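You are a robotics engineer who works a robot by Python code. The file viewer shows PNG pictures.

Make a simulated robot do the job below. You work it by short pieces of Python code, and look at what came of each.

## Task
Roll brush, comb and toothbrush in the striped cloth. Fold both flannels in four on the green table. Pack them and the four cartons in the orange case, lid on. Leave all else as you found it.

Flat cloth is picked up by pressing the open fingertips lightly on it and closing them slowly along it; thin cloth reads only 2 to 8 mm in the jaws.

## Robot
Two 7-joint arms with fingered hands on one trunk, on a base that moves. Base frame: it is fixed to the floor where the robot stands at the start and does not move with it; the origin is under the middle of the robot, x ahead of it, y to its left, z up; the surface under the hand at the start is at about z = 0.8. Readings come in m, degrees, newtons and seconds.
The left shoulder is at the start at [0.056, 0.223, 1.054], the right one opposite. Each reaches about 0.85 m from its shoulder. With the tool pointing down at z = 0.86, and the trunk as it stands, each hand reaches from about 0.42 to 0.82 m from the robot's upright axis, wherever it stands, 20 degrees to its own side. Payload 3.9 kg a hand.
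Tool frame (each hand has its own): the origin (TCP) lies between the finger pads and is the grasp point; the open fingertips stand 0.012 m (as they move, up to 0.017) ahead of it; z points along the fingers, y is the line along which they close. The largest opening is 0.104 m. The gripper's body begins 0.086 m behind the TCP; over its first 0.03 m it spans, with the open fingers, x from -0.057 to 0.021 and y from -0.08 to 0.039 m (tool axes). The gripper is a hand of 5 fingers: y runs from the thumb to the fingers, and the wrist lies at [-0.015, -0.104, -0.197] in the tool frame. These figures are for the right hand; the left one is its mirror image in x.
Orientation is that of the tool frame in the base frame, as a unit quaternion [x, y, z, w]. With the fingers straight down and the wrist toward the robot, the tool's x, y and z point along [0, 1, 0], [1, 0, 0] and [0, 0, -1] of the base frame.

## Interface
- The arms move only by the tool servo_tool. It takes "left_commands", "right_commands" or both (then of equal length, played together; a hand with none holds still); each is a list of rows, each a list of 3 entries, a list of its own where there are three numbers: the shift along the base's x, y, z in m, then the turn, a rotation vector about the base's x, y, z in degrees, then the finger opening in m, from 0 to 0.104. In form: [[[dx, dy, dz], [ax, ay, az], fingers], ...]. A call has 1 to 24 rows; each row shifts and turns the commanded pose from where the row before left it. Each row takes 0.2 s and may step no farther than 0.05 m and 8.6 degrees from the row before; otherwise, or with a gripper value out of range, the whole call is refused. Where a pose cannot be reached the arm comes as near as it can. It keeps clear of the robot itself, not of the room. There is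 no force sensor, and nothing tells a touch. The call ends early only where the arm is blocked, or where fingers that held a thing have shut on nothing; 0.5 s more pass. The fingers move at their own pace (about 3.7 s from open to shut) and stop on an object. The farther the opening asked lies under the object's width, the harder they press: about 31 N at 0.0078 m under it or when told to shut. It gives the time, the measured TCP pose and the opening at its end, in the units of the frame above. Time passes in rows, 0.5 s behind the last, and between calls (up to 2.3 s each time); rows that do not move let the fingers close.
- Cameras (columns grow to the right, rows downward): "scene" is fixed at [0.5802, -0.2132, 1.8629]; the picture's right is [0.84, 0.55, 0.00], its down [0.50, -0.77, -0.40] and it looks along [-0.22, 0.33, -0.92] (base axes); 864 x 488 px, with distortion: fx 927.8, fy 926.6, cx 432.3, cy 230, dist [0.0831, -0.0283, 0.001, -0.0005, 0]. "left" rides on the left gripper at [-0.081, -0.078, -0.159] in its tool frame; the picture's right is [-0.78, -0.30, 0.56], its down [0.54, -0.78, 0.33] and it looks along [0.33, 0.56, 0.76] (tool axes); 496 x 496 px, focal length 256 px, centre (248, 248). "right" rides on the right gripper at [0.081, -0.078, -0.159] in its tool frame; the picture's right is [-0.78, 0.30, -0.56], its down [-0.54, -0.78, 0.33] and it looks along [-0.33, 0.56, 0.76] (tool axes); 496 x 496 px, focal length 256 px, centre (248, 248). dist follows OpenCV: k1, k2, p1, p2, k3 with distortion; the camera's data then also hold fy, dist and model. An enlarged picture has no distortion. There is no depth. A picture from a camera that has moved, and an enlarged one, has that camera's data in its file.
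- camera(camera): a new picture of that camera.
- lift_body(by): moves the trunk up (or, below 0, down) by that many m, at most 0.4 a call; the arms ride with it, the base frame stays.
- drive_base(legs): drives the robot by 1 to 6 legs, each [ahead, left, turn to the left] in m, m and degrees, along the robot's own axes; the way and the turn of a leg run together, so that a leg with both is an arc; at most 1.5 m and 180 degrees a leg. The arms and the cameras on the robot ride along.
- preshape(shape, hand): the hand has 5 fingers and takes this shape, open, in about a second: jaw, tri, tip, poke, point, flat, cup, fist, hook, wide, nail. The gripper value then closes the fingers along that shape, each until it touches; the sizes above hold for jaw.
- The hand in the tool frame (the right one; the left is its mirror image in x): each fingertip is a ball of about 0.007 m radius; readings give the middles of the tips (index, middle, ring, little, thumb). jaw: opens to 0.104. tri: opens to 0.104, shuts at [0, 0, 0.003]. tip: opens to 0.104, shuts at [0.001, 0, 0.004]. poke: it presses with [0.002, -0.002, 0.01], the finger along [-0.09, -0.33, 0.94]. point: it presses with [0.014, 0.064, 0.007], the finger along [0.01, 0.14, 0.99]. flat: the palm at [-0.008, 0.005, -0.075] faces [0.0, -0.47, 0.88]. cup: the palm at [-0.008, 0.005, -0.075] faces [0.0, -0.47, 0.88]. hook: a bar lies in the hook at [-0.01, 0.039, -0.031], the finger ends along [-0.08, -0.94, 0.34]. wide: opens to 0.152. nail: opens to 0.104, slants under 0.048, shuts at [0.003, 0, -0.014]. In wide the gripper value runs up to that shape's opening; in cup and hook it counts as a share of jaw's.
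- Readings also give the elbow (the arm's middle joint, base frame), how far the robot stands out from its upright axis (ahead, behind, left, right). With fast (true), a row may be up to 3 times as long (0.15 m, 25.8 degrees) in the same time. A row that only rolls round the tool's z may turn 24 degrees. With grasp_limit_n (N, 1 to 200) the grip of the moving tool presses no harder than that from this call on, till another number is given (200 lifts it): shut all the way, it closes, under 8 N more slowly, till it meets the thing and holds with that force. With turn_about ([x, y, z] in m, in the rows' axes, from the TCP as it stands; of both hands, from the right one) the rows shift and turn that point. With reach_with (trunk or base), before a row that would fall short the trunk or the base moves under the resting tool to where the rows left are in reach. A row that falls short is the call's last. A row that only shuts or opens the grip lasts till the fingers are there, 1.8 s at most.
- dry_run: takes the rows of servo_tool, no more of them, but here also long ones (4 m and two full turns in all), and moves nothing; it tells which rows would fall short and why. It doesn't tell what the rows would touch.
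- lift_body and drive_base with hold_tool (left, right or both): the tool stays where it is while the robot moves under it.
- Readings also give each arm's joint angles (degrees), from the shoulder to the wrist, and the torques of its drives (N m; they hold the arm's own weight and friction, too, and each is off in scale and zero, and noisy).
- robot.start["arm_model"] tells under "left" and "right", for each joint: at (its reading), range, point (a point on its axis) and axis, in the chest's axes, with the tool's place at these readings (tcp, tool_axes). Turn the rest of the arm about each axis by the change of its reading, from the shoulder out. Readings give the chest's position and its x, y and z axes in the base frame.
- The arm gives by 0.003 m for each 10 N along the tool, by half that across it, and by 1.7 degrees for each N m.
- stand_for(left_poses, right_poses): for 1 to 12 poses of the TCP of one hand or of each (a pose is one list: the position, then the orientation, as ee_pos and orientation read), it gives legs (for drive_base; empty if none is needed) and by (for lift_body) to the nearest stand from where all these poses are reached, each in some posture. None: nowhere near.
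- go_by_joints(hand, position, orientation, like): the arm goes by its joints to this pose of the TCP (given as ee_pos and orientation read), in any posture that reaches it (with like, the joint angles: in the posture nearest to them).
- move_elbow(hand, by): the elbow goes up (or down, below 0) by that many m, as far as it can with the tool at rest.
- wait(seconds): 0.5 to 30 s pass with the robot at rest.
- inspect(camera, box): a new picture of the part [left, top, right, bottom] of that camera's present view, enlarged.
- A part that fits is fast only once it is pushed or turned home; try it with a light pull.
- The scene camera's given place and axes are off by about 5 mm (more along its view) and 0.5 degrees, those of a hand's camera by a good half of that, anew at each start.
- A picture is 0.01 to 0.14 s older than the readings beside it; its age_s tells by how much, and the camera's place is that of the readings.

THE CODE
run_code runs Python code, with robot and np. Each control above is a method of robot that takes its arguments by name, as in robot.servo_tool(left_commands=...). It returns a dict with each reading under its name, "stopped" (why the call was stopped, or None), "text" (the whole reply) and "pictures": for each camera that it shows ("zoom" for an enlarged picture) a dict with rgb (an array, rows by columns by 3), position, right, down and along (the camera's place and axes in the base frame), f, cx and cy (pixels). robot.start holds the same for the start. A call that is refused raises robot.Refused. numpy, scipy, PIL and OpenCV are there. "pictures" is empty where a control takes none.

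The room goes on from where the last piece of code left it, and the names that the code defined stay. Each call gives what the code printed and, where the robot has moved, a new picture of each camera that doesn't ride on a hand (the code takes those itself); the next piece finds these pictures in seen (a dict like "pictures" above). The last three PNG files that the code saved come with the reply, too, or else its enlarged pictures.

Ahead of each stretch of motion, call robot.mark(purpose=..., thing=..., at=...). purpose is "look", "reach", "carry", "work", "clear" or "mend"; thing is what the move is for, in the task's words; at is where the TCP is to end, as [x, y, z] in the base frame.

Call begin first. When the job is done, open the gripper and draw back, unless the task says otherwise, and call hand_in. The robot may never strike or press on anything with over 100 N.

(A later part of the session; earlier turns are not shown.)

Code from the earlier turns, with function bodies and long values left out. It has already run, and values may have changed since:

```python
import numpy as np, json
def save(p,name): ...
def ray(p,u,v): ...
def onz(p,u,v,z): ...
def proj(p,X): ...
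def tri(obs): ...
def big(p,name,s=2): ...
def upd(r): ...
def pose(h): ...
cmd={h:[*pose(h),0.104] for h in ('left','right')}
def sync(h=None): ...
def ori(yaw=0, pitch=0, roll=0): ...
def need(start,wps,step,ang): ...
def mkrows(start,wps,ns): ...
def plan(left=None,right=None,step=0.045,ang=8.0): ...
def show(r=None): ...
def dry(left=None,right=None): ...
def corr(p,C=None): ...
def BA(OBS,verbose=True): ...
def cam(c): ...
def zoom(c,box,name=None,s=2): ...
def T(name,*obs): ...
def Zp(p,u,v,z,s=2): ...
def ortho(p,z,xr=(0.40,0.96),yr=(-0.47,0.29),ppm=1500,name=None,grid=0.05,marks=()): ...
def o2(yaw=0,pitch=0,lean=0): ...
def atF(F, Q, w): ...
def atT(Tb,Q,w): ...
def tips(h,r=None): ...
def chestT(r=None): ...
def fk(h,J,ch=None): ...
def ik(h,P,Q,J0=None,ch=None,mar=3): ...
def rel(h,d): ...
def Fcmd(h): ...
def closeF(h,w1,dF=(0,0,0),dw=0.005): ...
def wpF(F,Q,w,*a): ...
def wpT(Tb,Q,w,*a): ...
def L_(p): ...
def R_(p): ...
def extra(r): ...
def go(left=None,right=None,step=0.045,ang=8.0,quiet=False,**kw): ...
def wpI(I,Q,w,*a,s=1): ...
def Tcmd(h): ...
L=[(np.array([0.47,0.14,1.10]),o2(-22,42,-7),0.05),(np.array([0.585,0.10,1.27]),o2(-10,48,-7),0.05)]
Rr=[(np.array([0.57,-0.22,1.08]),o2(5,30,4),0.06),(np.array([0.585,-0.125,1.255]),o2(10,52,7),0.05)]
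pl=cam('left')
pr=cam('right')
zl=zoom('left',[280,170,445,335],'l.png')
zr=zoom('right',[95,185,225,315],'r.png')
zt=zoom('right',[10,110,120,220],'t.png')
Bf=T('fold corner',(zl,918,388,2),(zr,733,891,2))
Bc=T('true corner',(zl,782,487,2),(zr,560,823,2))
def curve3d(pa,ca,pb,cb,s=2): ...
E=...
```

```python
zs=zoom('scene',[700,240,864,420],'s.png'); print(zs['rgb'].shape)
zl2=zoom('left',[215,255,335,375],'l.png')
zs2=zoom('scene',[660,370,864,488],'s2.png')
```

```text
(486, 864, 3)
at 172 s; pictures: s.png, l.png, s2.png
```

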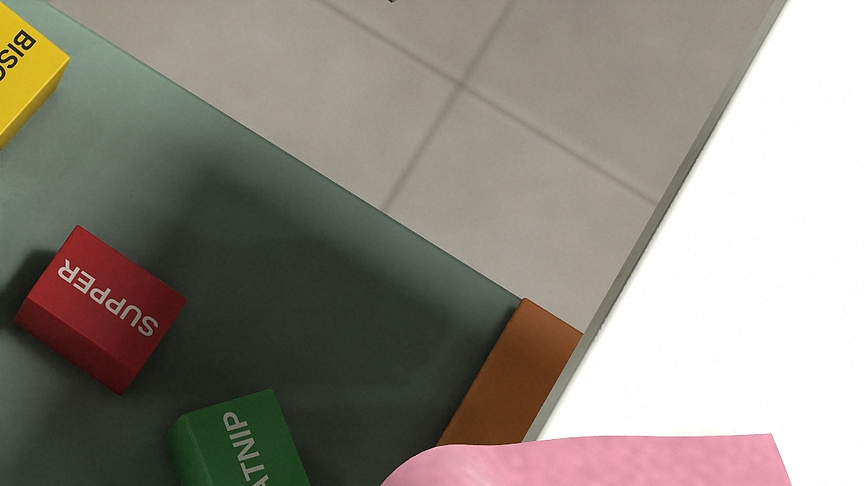

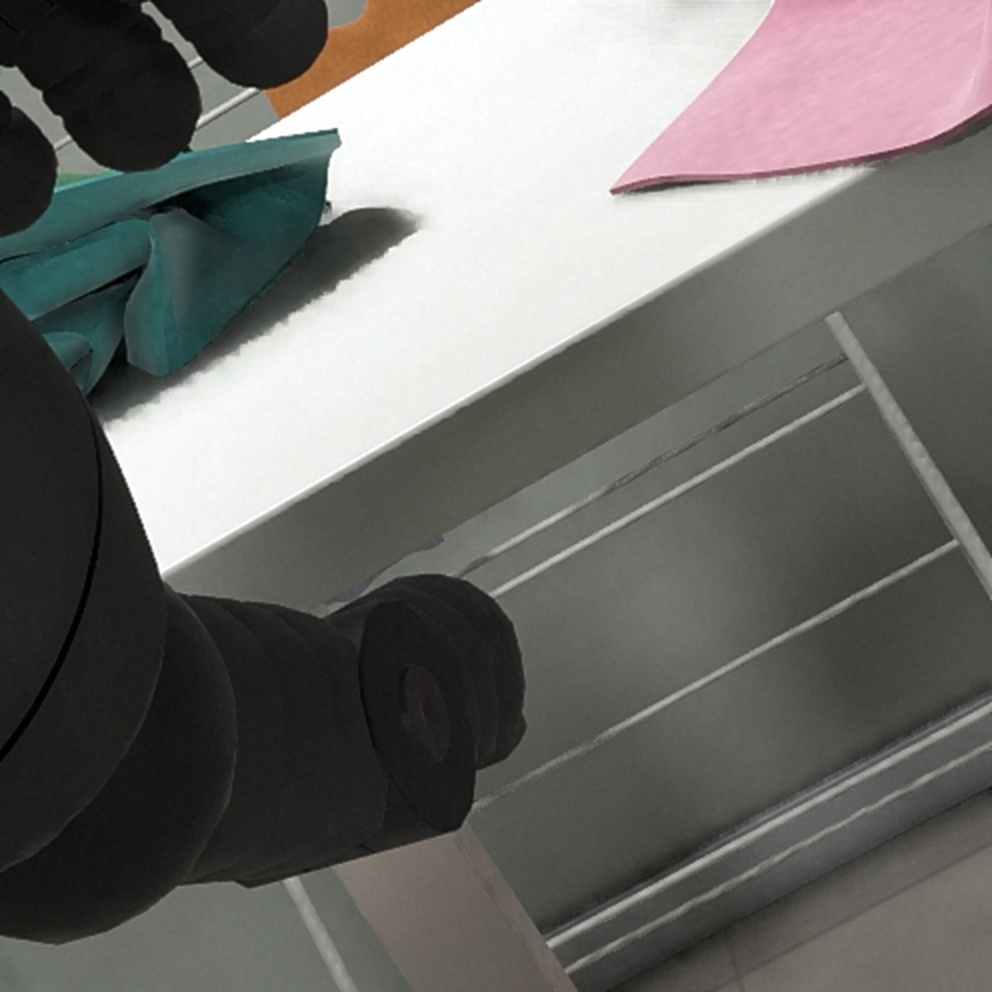

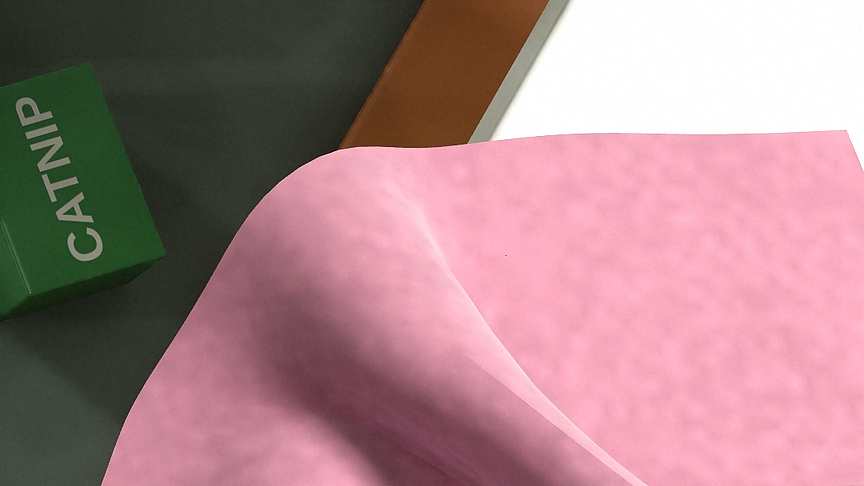

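```python
def plane(p,a,b,s):
    q=corr(p); A=onz(q,a[0]/s,a[1]/s,0.5)-q['position']; B=onz(q,b[0]/s,b[1]/s,0.5)-q['position']
    n=np.cross(A,B); n/=np.linalg.norm(n); return n,n@q['position']
def line2(p1,p2,ys):
    for y in ys:
        M=np.array([p1[0],p2[0],[0,1,0]]); print(np.round(np.linalg.solve(M,[p1[1],p2[1],y]),4))
Ps=plane(zs,(789,0),(536,440),1); Pl=plane(zl2,(163,577),(868,168),2); Pr=plane(zr,(0,287),(990,868),2)
print('scene+left'); line2(Ps,Pl,[0.15,0.05,-0.1]); print('scene+right'); line2(Ps,Pr,[0.15,0.05,-0.1])
Ps2=plane(zs,(781,0),(521,442),1); Pl2=plane(zl2,(445,535),(990,228),2); print('bottom'); line2(Ps2,Pl2,[0.15,0.05])
A=T('corner',(zs,772,434,1),(zl2,611,191,2),(zr,64,217,2))
A=T('corner',(zs,772,434,1),(zl2,611,191,2))
E=curve3d(zl,[(55,650),(150,640),(250,623),(330,587),(400,555),(470,551),(560,558)],zs2,[(1694,260),(1400,264),(1100,268),(940,286),(800,296),(680,298),(600,330),(500,420),(400,585),(270,800),(200,972)])
```

```text
scene+left
[0.7077 0.15   1.2115]
[0.7039 0.05   1.2119]
[ 0.6981 -0.1     1.2125]
scene+right
[0.7083 0.15   1.2081]
[0.7044 0.05   1.2086]
[ 0.6986 -0.1     1.2094]
bottom
[0.7084 0.15   1.1946]
[0.7039 0.05   1.1946]
corner [0.754  0.0717 1.2123] [[-0.9, 4.4], [0.5, 2.5], [-0.4, -4.0]]
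corner [0.7533 0.0718 1.2137] [[-1.1, 1.4], [-1.4, 0.1]]
(np.float64(55.0), np.float64(650.0)) [0.7518 0.0712 1.2138] 0.8
(np.float64(150.0), np.float64(640.0)) [0.7238 0.0524 1.2135] 0.22
(np.float64(250.0), np.float64(623.0)) [0.7005 0.035  1.2138] 0.42
(np.float64(330.0), np.float64(587.0)) [0.6826 0.0208 1.2185] 0.42
(np.float64(400.0), np.float64(555.0)) [0.6754 0.0082 1.2196] 0.2
(np.float64(470.0), np.float64(551.0)) [ 0.6741 -0.0028  1.2139] 0.81
(np.float64(560.0), np.float64(558.0)) [ 0.6746 -0.0161  1.2039] 1.46
at 172 s; pictures: none, as the robot has not moved
```

```python
def wpFl(F,Q,w,*a):  # left hand: mid index/middle ball
    return (np.array(F,float)-Q.apply([0.002,w/2+0.007,0.004]),Q,w,*a)
Q1=o2(-40,45,0)
L=[wpFl([0.69,0.078,1.262],o2(-28,46,-2),0.08),wpFl([0.748,0.046,1.238],Q1,0.10,0.03),wpFl([0.755,0.043,1.227],Q1,0.10,0.01)]
dry(left=L)
robot.mark(purpose='reach',thing='pink flannel',at=list(np.round(L[-1][0],3)))
go(left=L)
print(np.round(tips('left'),4))
pl=cam('left'); pr=cam('right')
zl=zoom('left',[190,190,370,370],'l.png'); zr=zoom('right',[45,150,205,310],'r.png'); zs=zoom('scene',[660,330,864,488],'s.png')
```

```text
every row is in reach
left fingertips at the last pose, as now bent (base frame): [[0.735, 0.05, 1.209], [0.746, 0.063, 1.209], [0.755, 0.077, 1.213], [0.759, 0.093, 1.223], [0.703, 0.084, 1.164]]
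left [0.7211 0.0706 1.1877] err mm [ 0.4  1.4 -1.8] deg [ 0.  -0.2  0. ] w 0.0982 J [98.6, 37.2, -81.7, 70.4, 108.1, -21.3, -17.6] elb [0.307, 0.365, 1.189]
right [ 0.5863 -0.1266  1.2539] err mm [ 1.3 -1.6 -1.1] deg [0.2 0.4 0.3] w 0.0496 J [101.2, 43.8, -73.8, 115.3, 26.5, -60.7, 74.3] elb [0.282, -0.476, 1.2]
t 174.2 base [0.0118, -0.0417, -0.2] chest [-0.0016, -0.0398, 1.1603]
[[0.749  0.0389 1.2237]
 [0.7606 0.0504 1.2253]
 [0.7695 0.0659 1.2281]
 [0.769  0.0855 1.2404]
 [0.6911 0.0945 1.1458]]
at 174 s; pictures: scene, l.png, r.png, s.png
```

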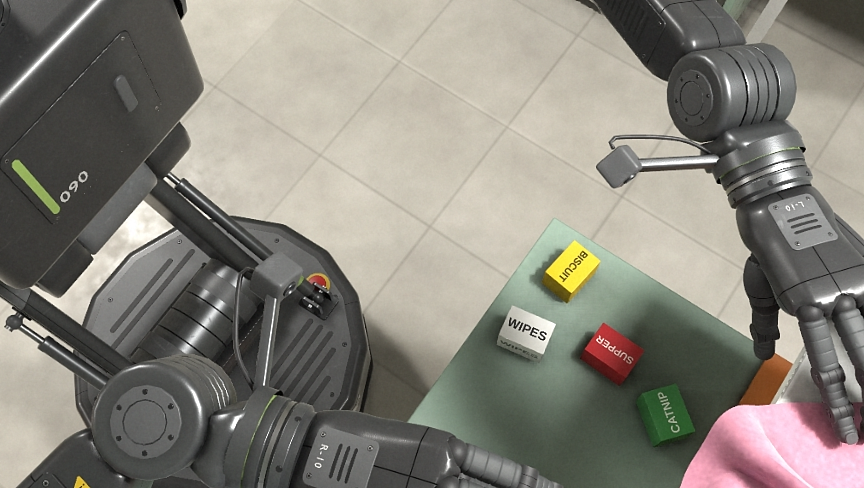

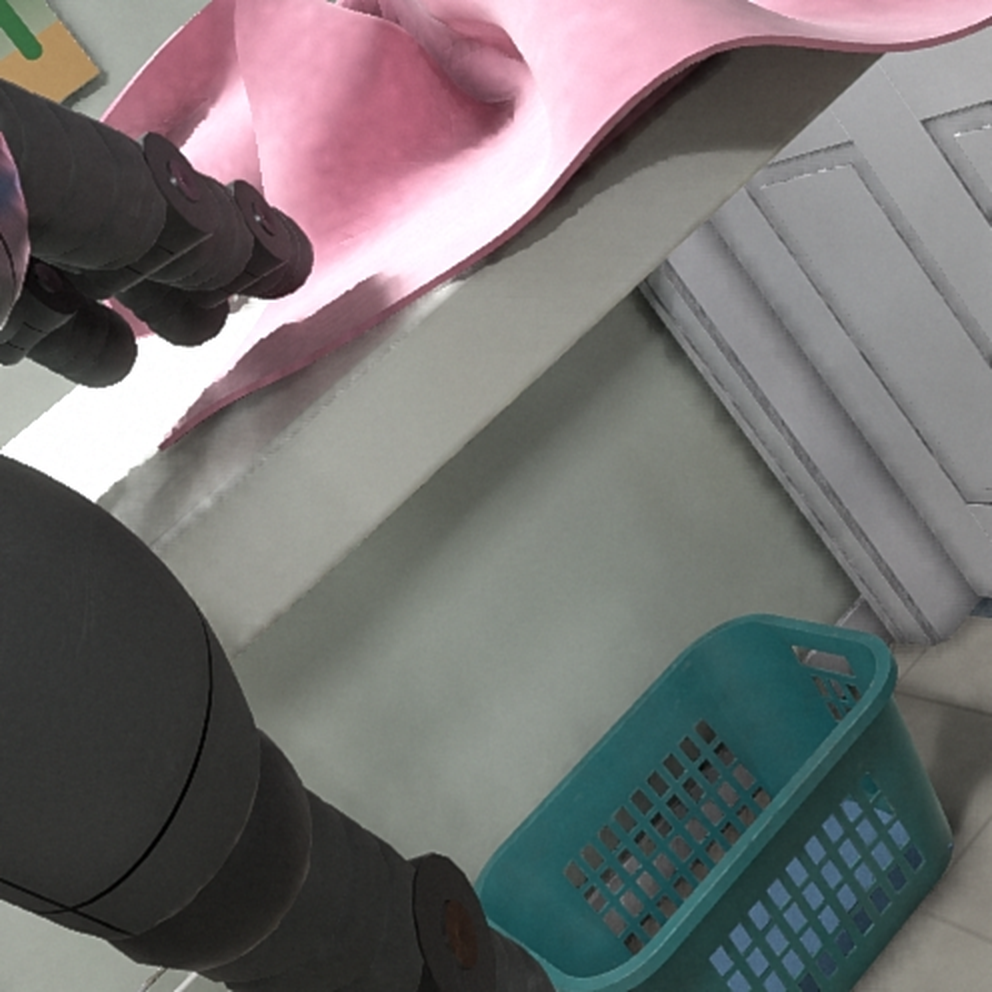

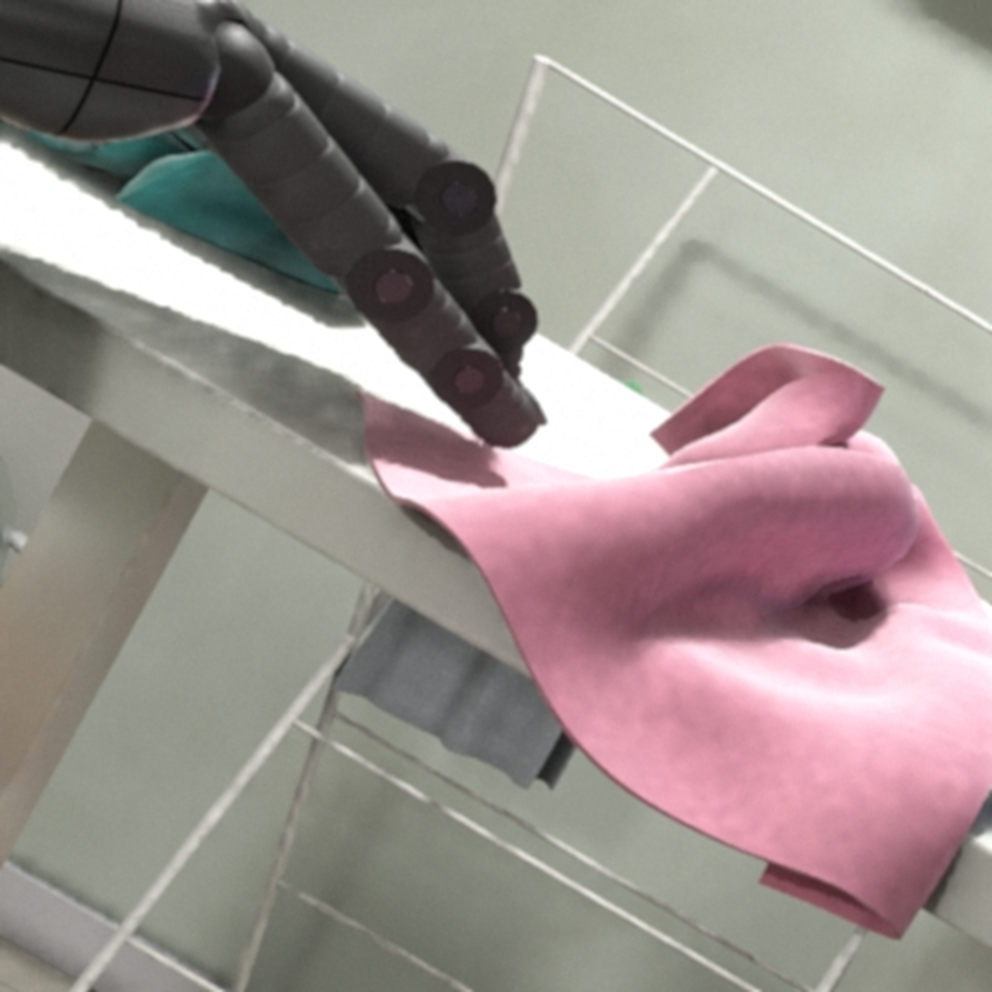

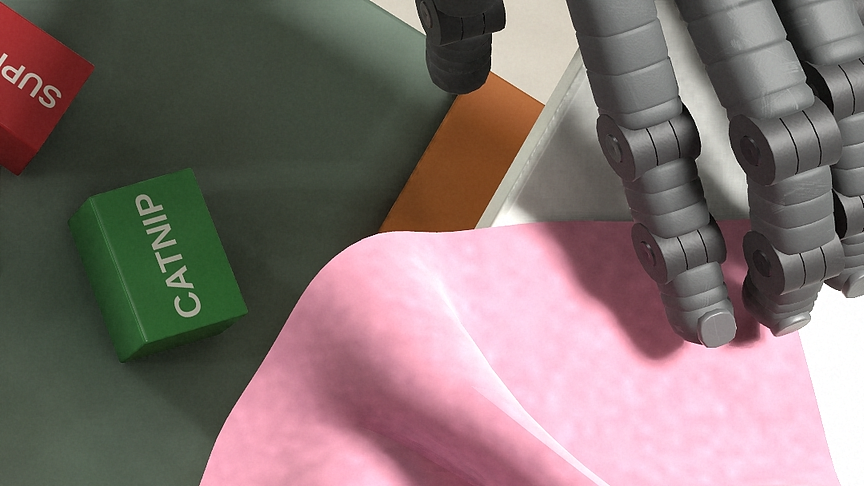

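```python
robot.mark(purpose='work',thing='pink flannel',at=[0.68,0.052,1.19])
L=[wpFl([0.7535,0.041,1.2212],o2(-40,45,-4),0.10,0.004),
   wpFl([0.732,0.046,1.2212],o2(-24,45,-4),0.085,0.008),
   wpFl([0.7115,0.050,1.2212],o2(-8,45,-4),0.07,0.008)]
go(left=L[:1],quiet=True); print(np.round(tips('left'),4))
go(left=L[1:],ang=5)
print(np.round(tips('left'),4))
pl=cam('left'); pr=cam('right')
zl=zoom('left',[190,190,370,370],'l.png'); zr=zoom('right',[45,160,205,320],'r.png'); zs=zoom('scene',[620,330,824,488],'s.png')
```

```text
[[0.7465 0.0376 1.2193]
 [0.7587 0.0486 1.22  ]
 [0.7684 0.0638 1.2219]
 [0.7693 0.0838 1.2333]
 [0.6887 0.0927 1.141 ]]
left [0.6784 0.0539 1.1937] err mm [-0.6  1.1 -0.7] deg [-0.1 -0.1  0.1] w 0.0699 J [89.3, 34.1, -67.8, 96.2, 23.8, -57.0, 62.3] elb [0.317, 0.351, 1.154]
right [ 0.586  -0.1268  1.2539] err mm [ 1.  -1.8 -1.1] deg [0.2 0.4 0.3] w 0.0496 J [100.6, 43.8, -74.0, 115.4, 25.8, -60.5, 74.6] elb [0.281, -0.476, 1.2019]
t 178.3 base [0.0118, -0.0417, -0.2] chest [-0.0027, -0.0401, 1.1639]
[[0.7096 0.0438 1.2214]
 [0.7127 0.0594 1.2198]
 [0.7133 0.0773 1.2223]
 [0.7089 0.0937 1.2323]
 [0.6508 0.0577 1.161 ]]
at 178 s; pictures: scene, l.png, r.png, s.png
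```

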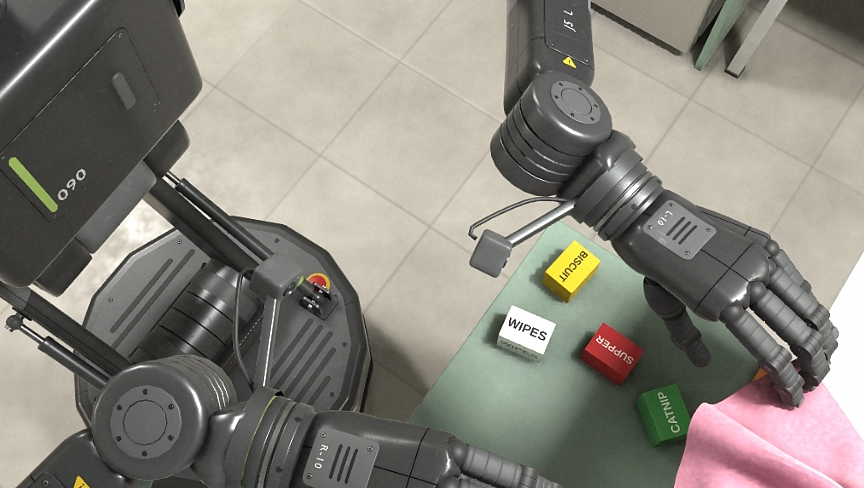

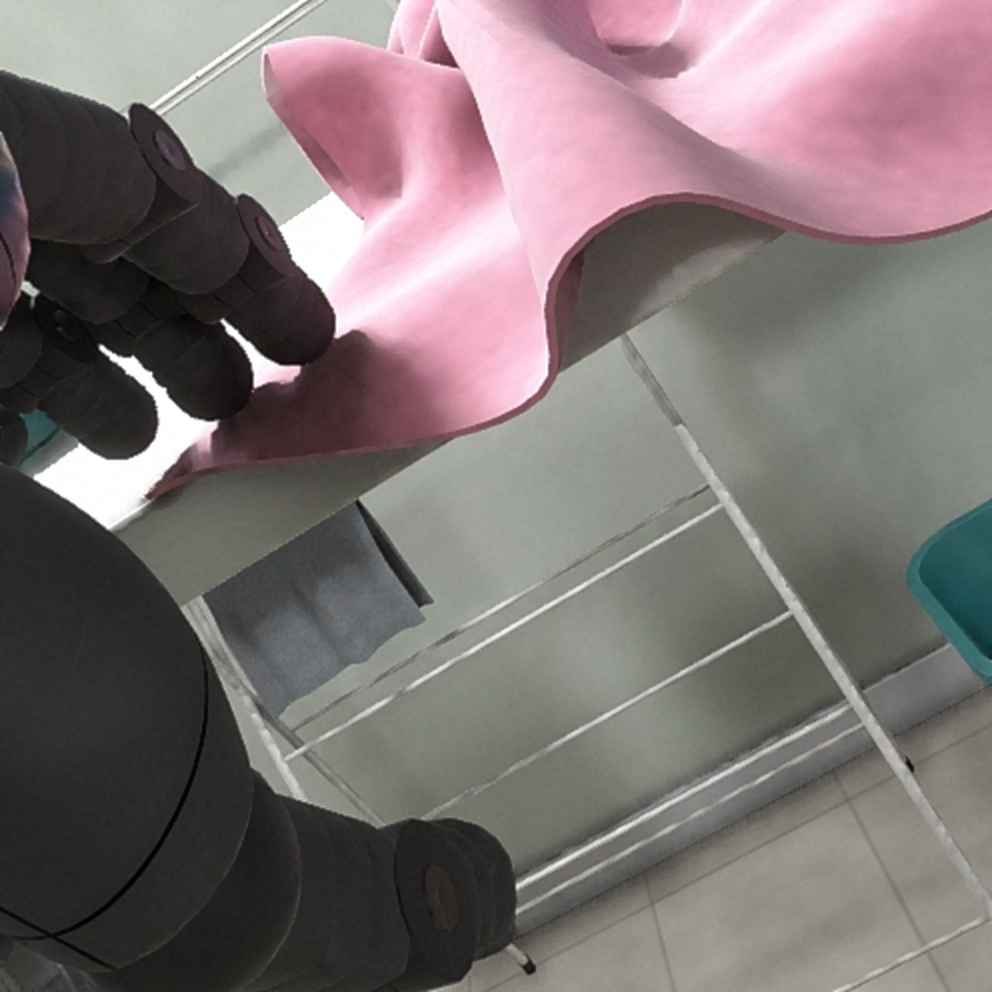

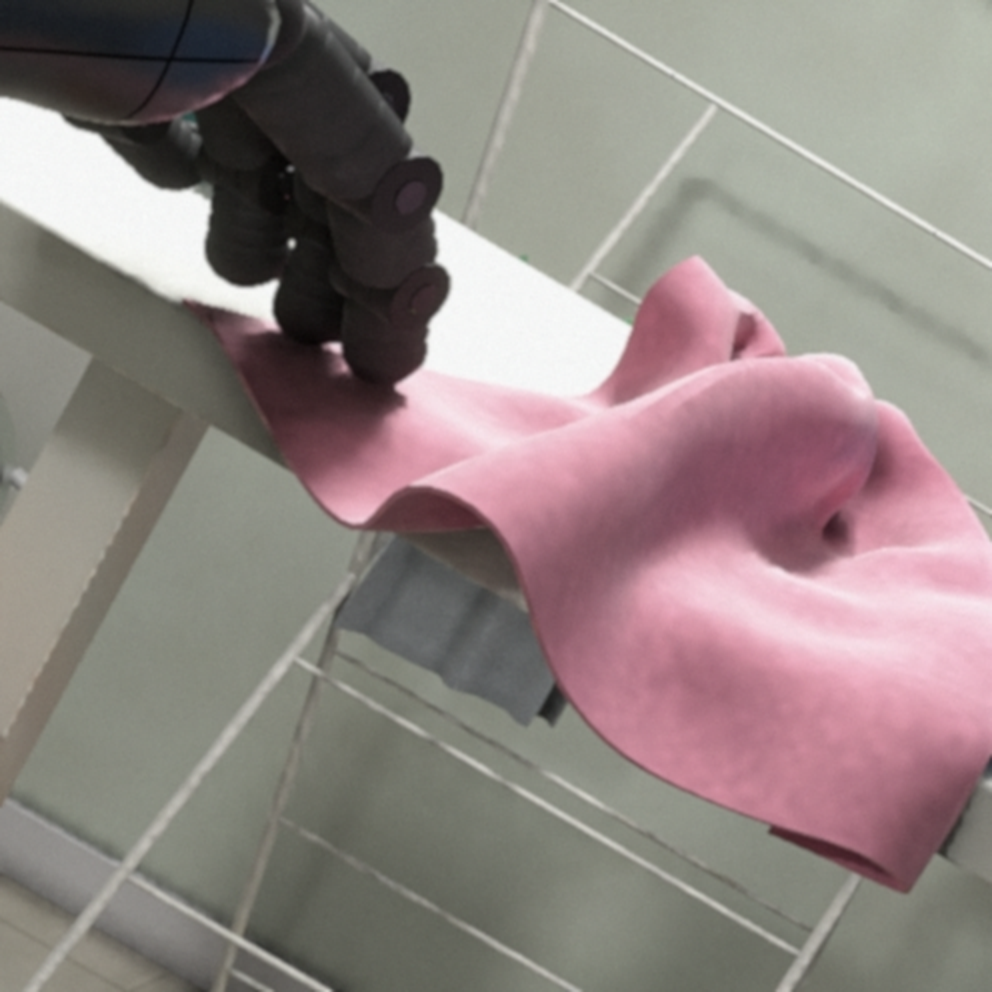

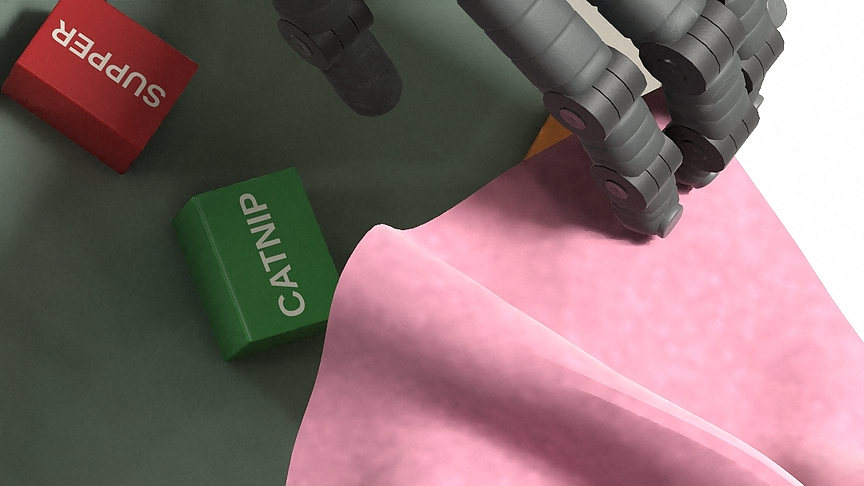

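```python
Q=cmd['left'][1]
robot.mark(purpose='reach',thing='pink flannel',at=[0.70,0.052,1.22])
L=[wpFl([0.7105,0.050,1.2212],Q,0.058),wpFl([0.7095,0.050,1.2212],Q,0.046),wpFl([0.7085,0.050,1.2215],Q,0.034),wpFl([0.708,0.050,1.2225],Q,0.024),wpFl([0.7075,0.050,1.2235],Q,0.014),wpFl([0.707,0.050,1.2245],Q,0.006)]
L=[(*w,0.008) for w in L]
L.append((L[-1][0]+Q.apply([0,0.002,0]),Q,0.0,0.01,2))
go(left=L,grasp_limit_n=15)
print(np.round(tips('left'),4))
pl=cam('left'); pr=cam('right')
zl=zoom('left',[190,190,370,370],'l.png'); zr=zoom('right',[45,160,205,320],'r.png'); zs=zoom('scene',[620,330,824,488],'s.png')
```

```text
left [0.6973 0.0504 1.2213] err mm [-1.   0.9 -0.5] deg [-0.1 -0.1  0.1] w 0.0032 J [92.6, 30.9, -67.1, 89.5, 27.4, -55.5, 58.3] elb [0.326, 0.336, 1.17]
right [ 0.586  -0.1268  1.2539] err mm [ 1.  -1.8 -1.1] deg [0.2 0.4 0.3] w 0.0496 J [100.6, 43.8, -74.0, 115.4, 25.8, -60.5, 74.6] elb [0.281, -0.476, 1.2019]
t 180.8 base [0.0118, -0.0417, -0.2] chest [-0.0027, -0.0401, 1.1639]
[[0.7029 0.0429 1.2241]
 [0.7038 0.0598 1.2214]
 [0.7051 0.0779 1.2205]
 [0.6988 0.0933 1.2296]
 [0.694  0.0505 1.2177]]
at 181 s; pictures: scene, l.png, r.png, s.png
```

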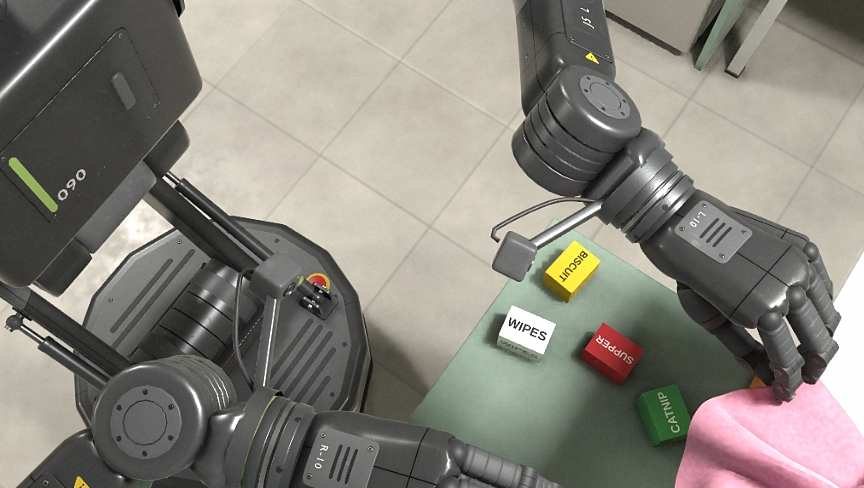

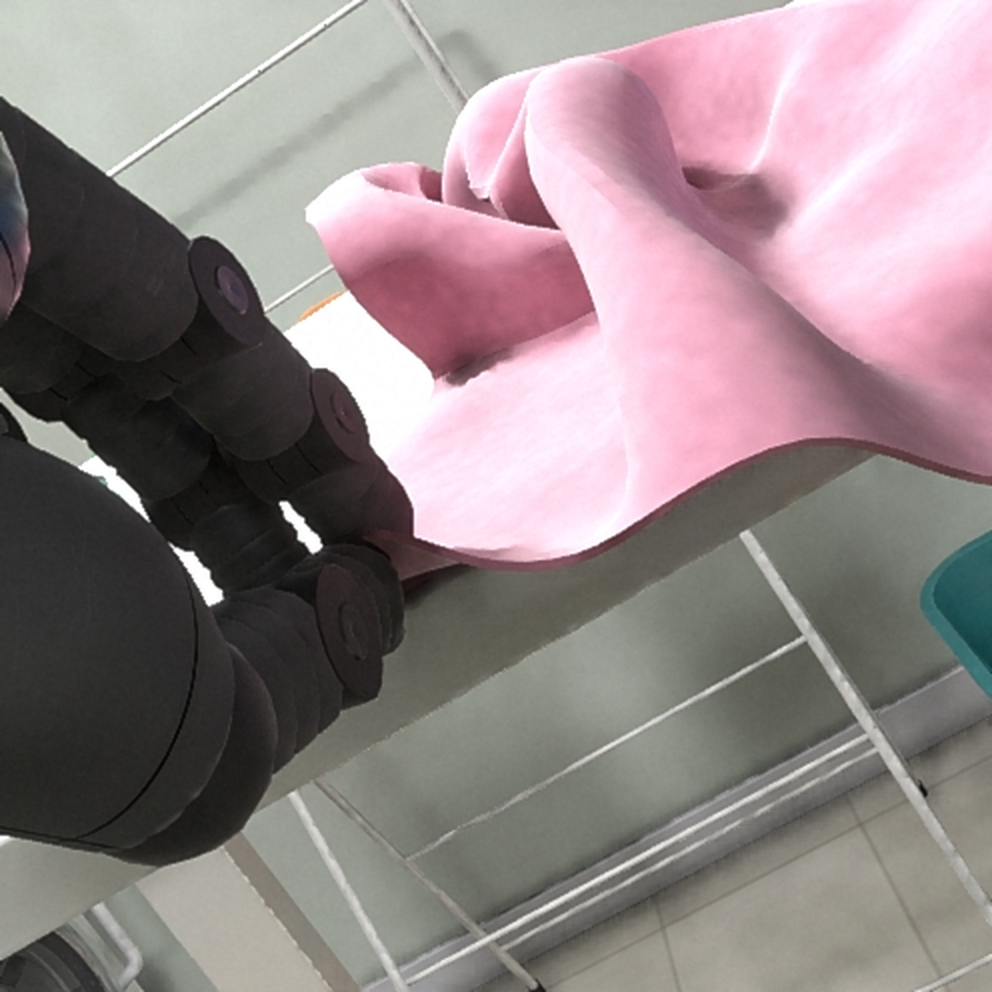

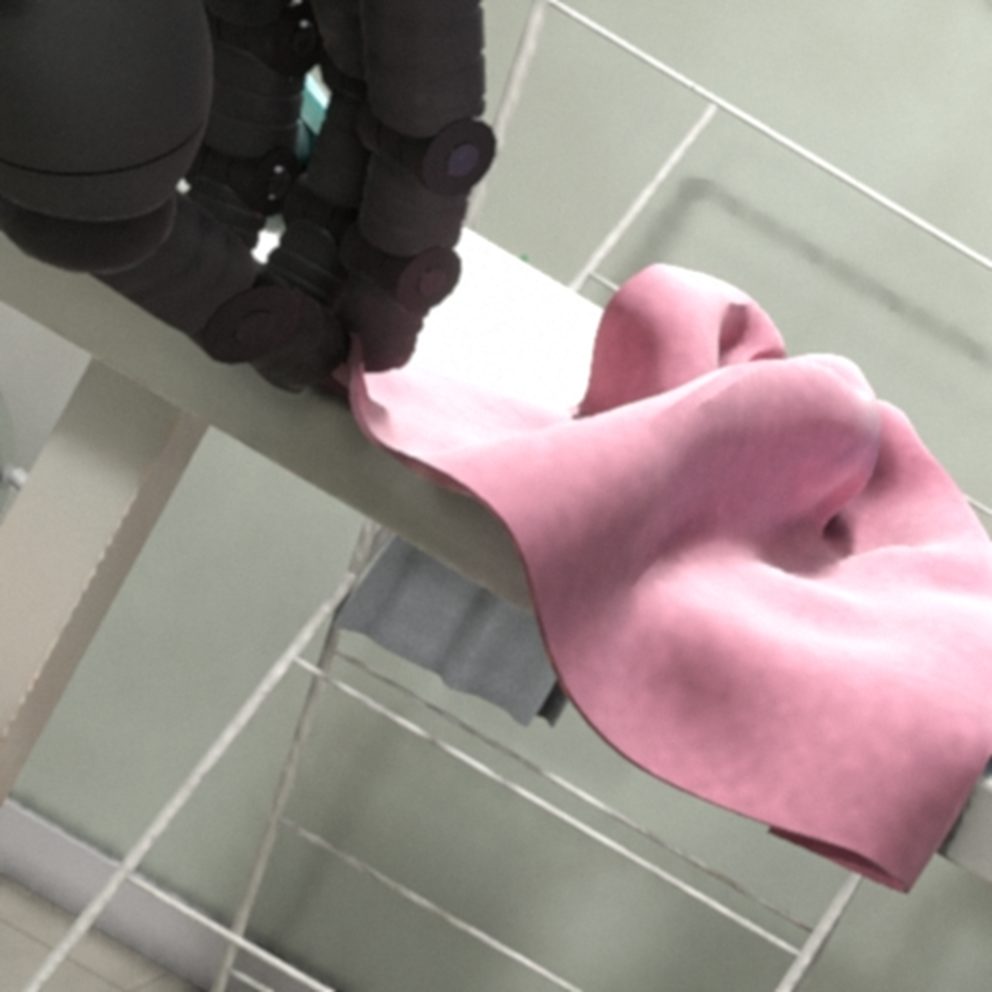

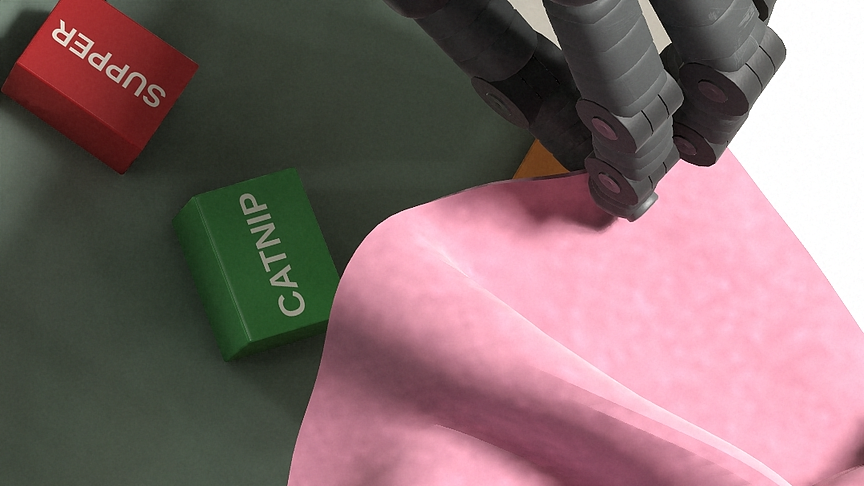

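```python
robot.mark(purpose='carry',thing='pink flannel',at=[0.655,0.085,1.245])
go(left=[(np.array([0.69,0.055,1.232]),o2(-8,48,-4),0,0.008),(np.array([0.655,0.085,1.245]),o2(-6,55,-4),0,0.014)],
   right=[(np.array([0.587,-0.122,1.235]),o2(9,56,6),0.05),(np.array([0.59,-0.115,1.19]),o2(8,62,5),0.05)])
pl=cam('left'); pr=cam('right')
big(pl,'l.png'); zr=zoom('right',[50,130,270,350],'r.png'); zs=zoom('scene',[560,320,864,488],'s.png')
```

```text
left [0.6539 0.086  1.244 ] err mm [-1.1  1.  -1. ] deg [ 0.2 -0.   0. ] w 0.0008 J [89.2, 40.1, -65.0, 104.5, 15.8, -57.3, 66.5] elb [0.298, 0.38, 1.155]
right [ 0.5907 -0.1162  1.1896] err mm [ 0.7 -1.2 -0.4] deg [-0.1  0.3  0.1] w 0.0496 J [87.3, 41.8, -77.9, 120.0, -4.7, -64.7, 86.0] elb [0.291, -0.4669, 1.142]
t 183.3 base [0.0118, -0.0417, -0.2] chest [-0.0028, -0.0398, 1.1636]
at 184 s; pictures: scene, l.png, r.png, s.png
```

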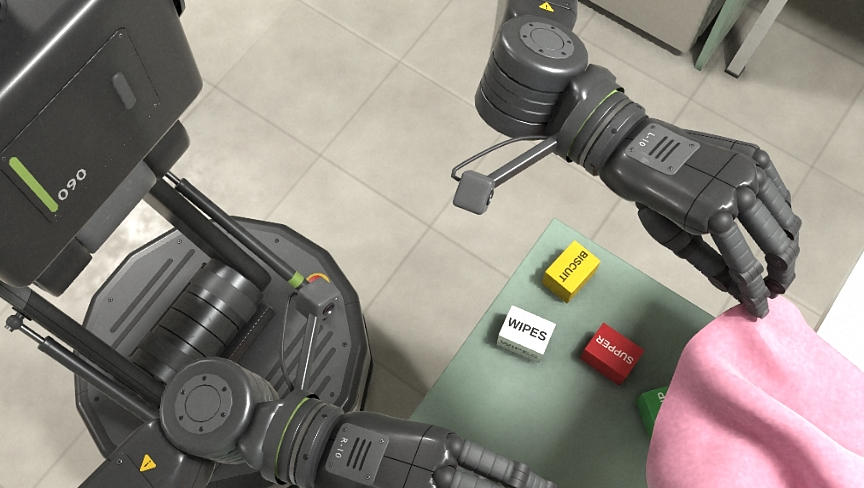

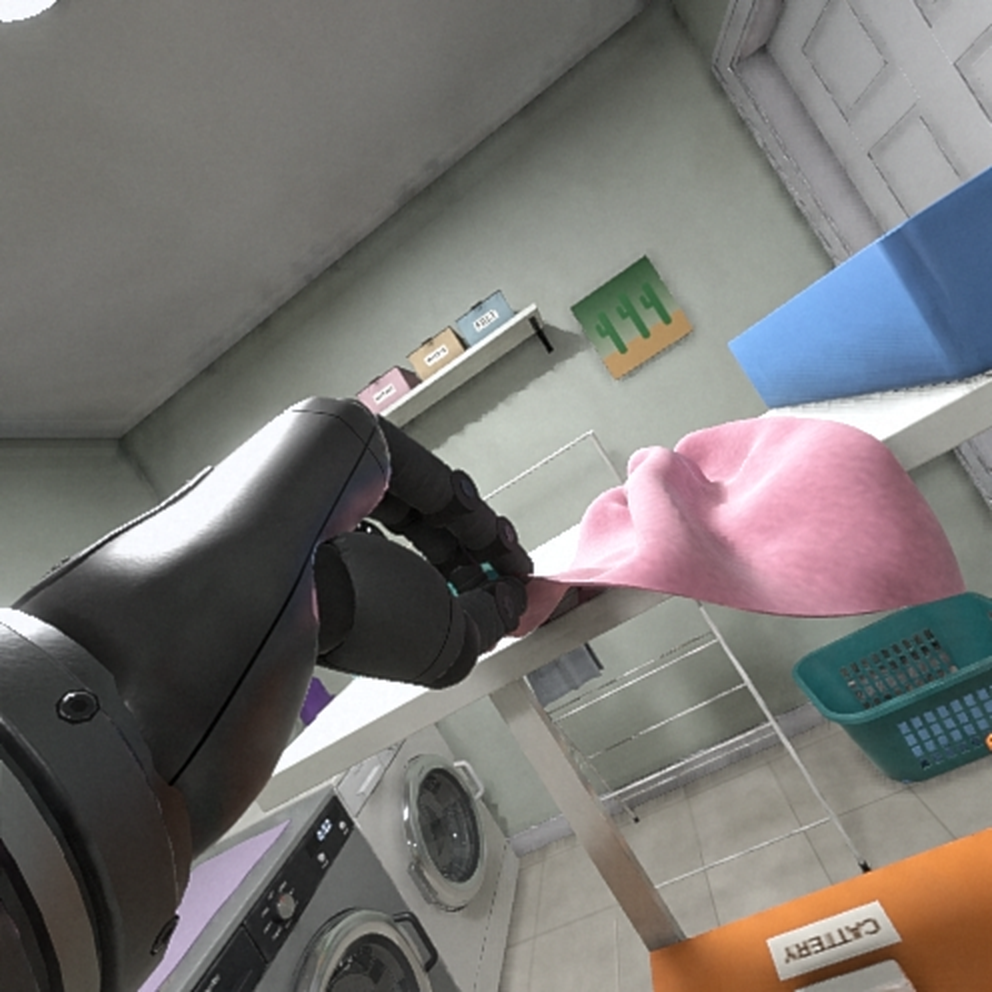

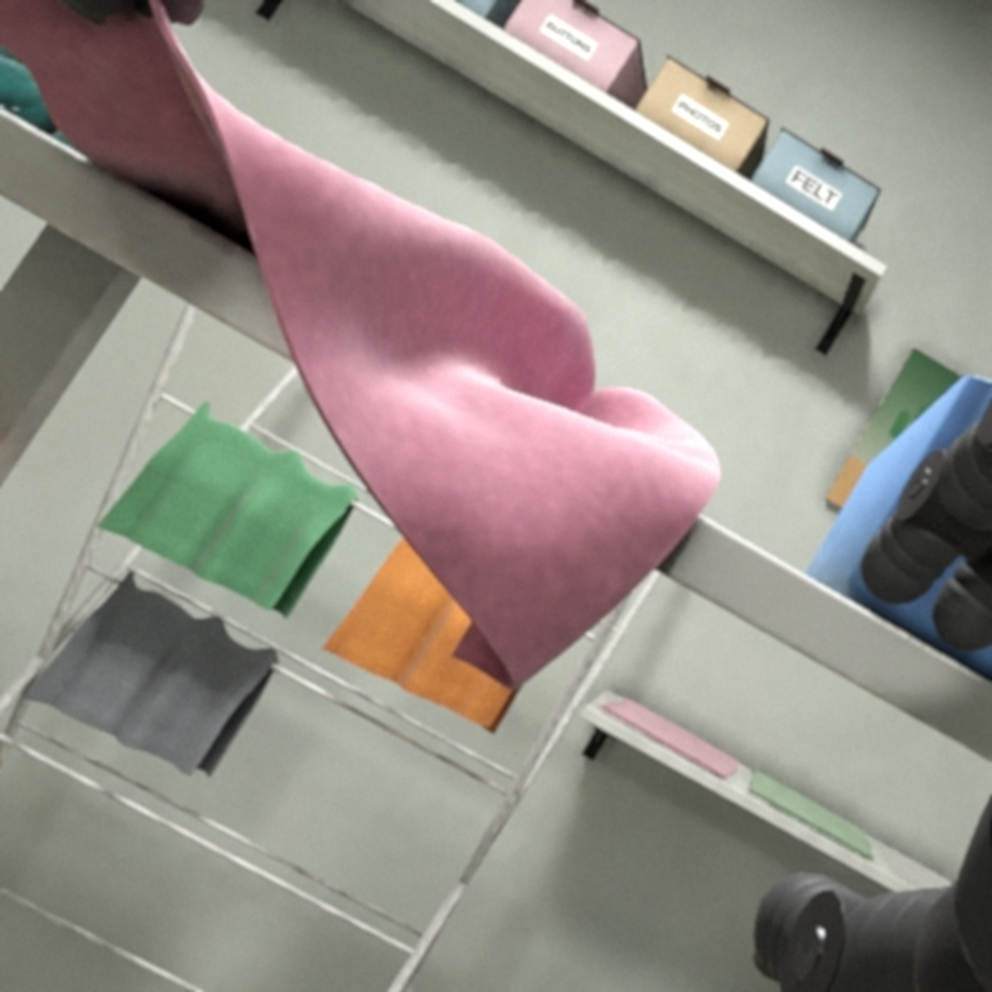

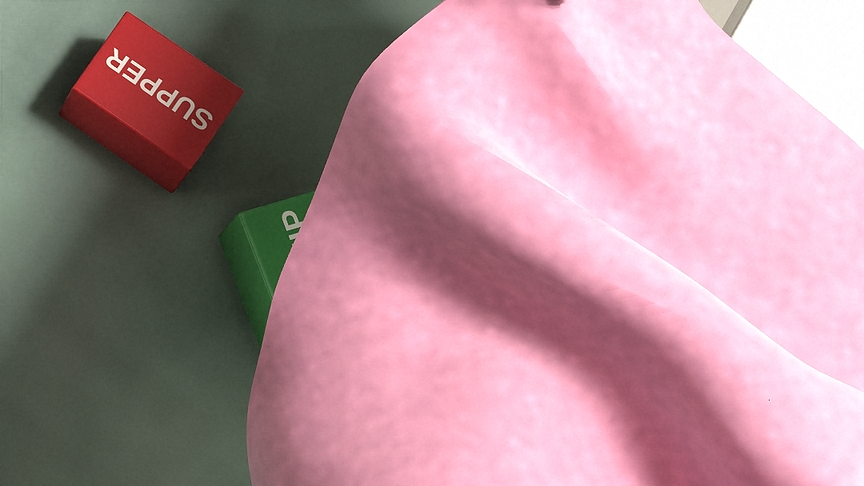

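```python
robot.mark(purpose='carry',thing='pink flannel',at=[0.545,0.05,1.30])
L=[(np.array([0.64,0.075,1.30]),o2(-6,48,-4),0,0.02),(np.array([0.60,0.06,1.335]),o2(-6,40,-4),0,0.018),(np.array([0.545,0.05,1.31]),o2(-6,35,-4),0,0.015)]
Rr=[(np.array([0.55,-0.135,1.16]),o2(12,62,5),0.05),(np.array([0.51,-0.15,1.12]),o2(18,62,5),0.05),(np.array([0.49,-0.15,1.09]),o2(25,62,5),0.05)]
dry(left=L,right=Rr)
go(left=L,right=Rr)
pl=cam('left'); pr=cam('right')
big(pl,'l.png'); big(pr,'r.png')
```

```text
every row is in reach
left fingertips at the last pose, as now bent (base frame): [[0.549, 0.042, 1.309], [0.549, 0.062, 1.308], [0.548, 0.079, 1.307], [0.545, 0.094, 1.318], [0.541, 0.05, 1.306]]
right fingertips at the last pose, as now bent (base frame): [[0.504, -0.137, 1.116], [0.513, -0.152, 1.115], [0.518, -0.169, 1.117], [0.517, -0.186, 1.124], [0.479, -0.156, 1.059]]
left [0.5444 0.0505 1.3094] err mm [-0.6  0.5 -0.6] deg [ 0.2 -0.3 -0.1] w 0.0008 J [108.7, 34.1, -61.0, 106.7, 50.1, -86.2, 59.3] elb [0.303, 0.352, 1.248]
right [ 0.4905 -0.1509  1.0898] err mm [ 0.5 -0.9 -0.2] deg [ 0.1  0.2 -0.1] w 0.0496 J [67.8, 64.5, -78.7, 135.5, -29.6, -42.0, 103.4] elb [0.181, -0.55, 1.098]
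t 187.2 base [0.0118, -0.0417, -0.2] chest [-0.0035, -0.0406, 1.1628]
at 188 s; pictures: scene, l.png, r.png
```

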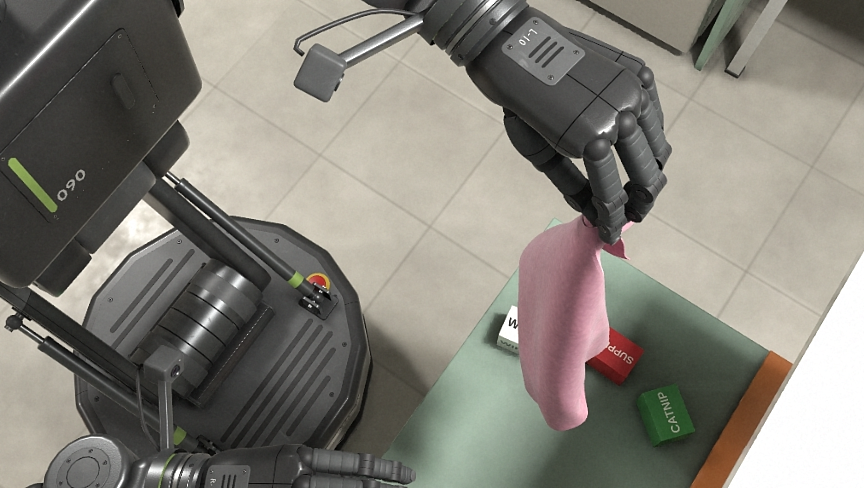

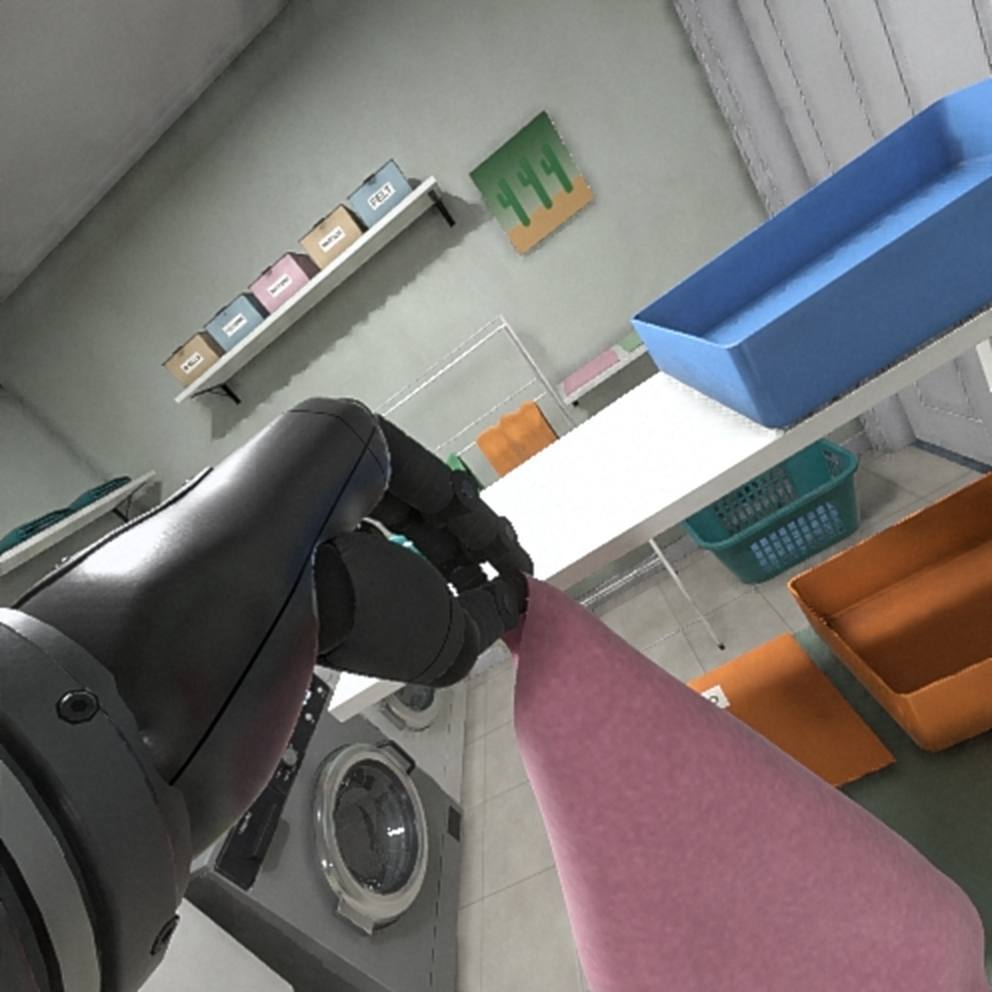

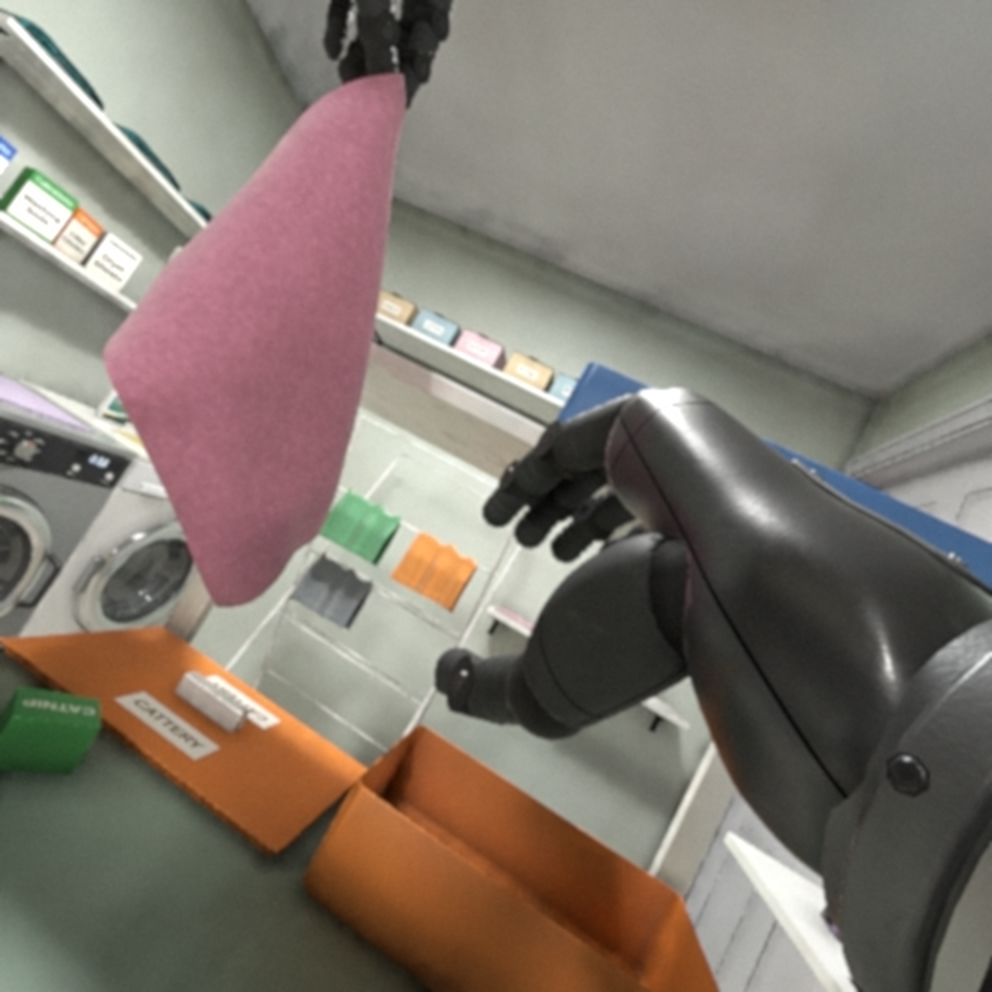

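```python
pl=cam('left'); pr=cam('right')
zr=zoom('right',[0,20,300,320],'r.png'); zs=zoom('scene',[440,180,740,450],'s.png'); big(pl,'l.png'); print(pr['position'],pl['position'],pr.get('age_s'))
```

```text
[ 0.2971 -0.1676  1.0984] [ 0.3789 -0.0029  1.3988] 0.088
at 193 s; pictures: r.png, s.png, l.png
```

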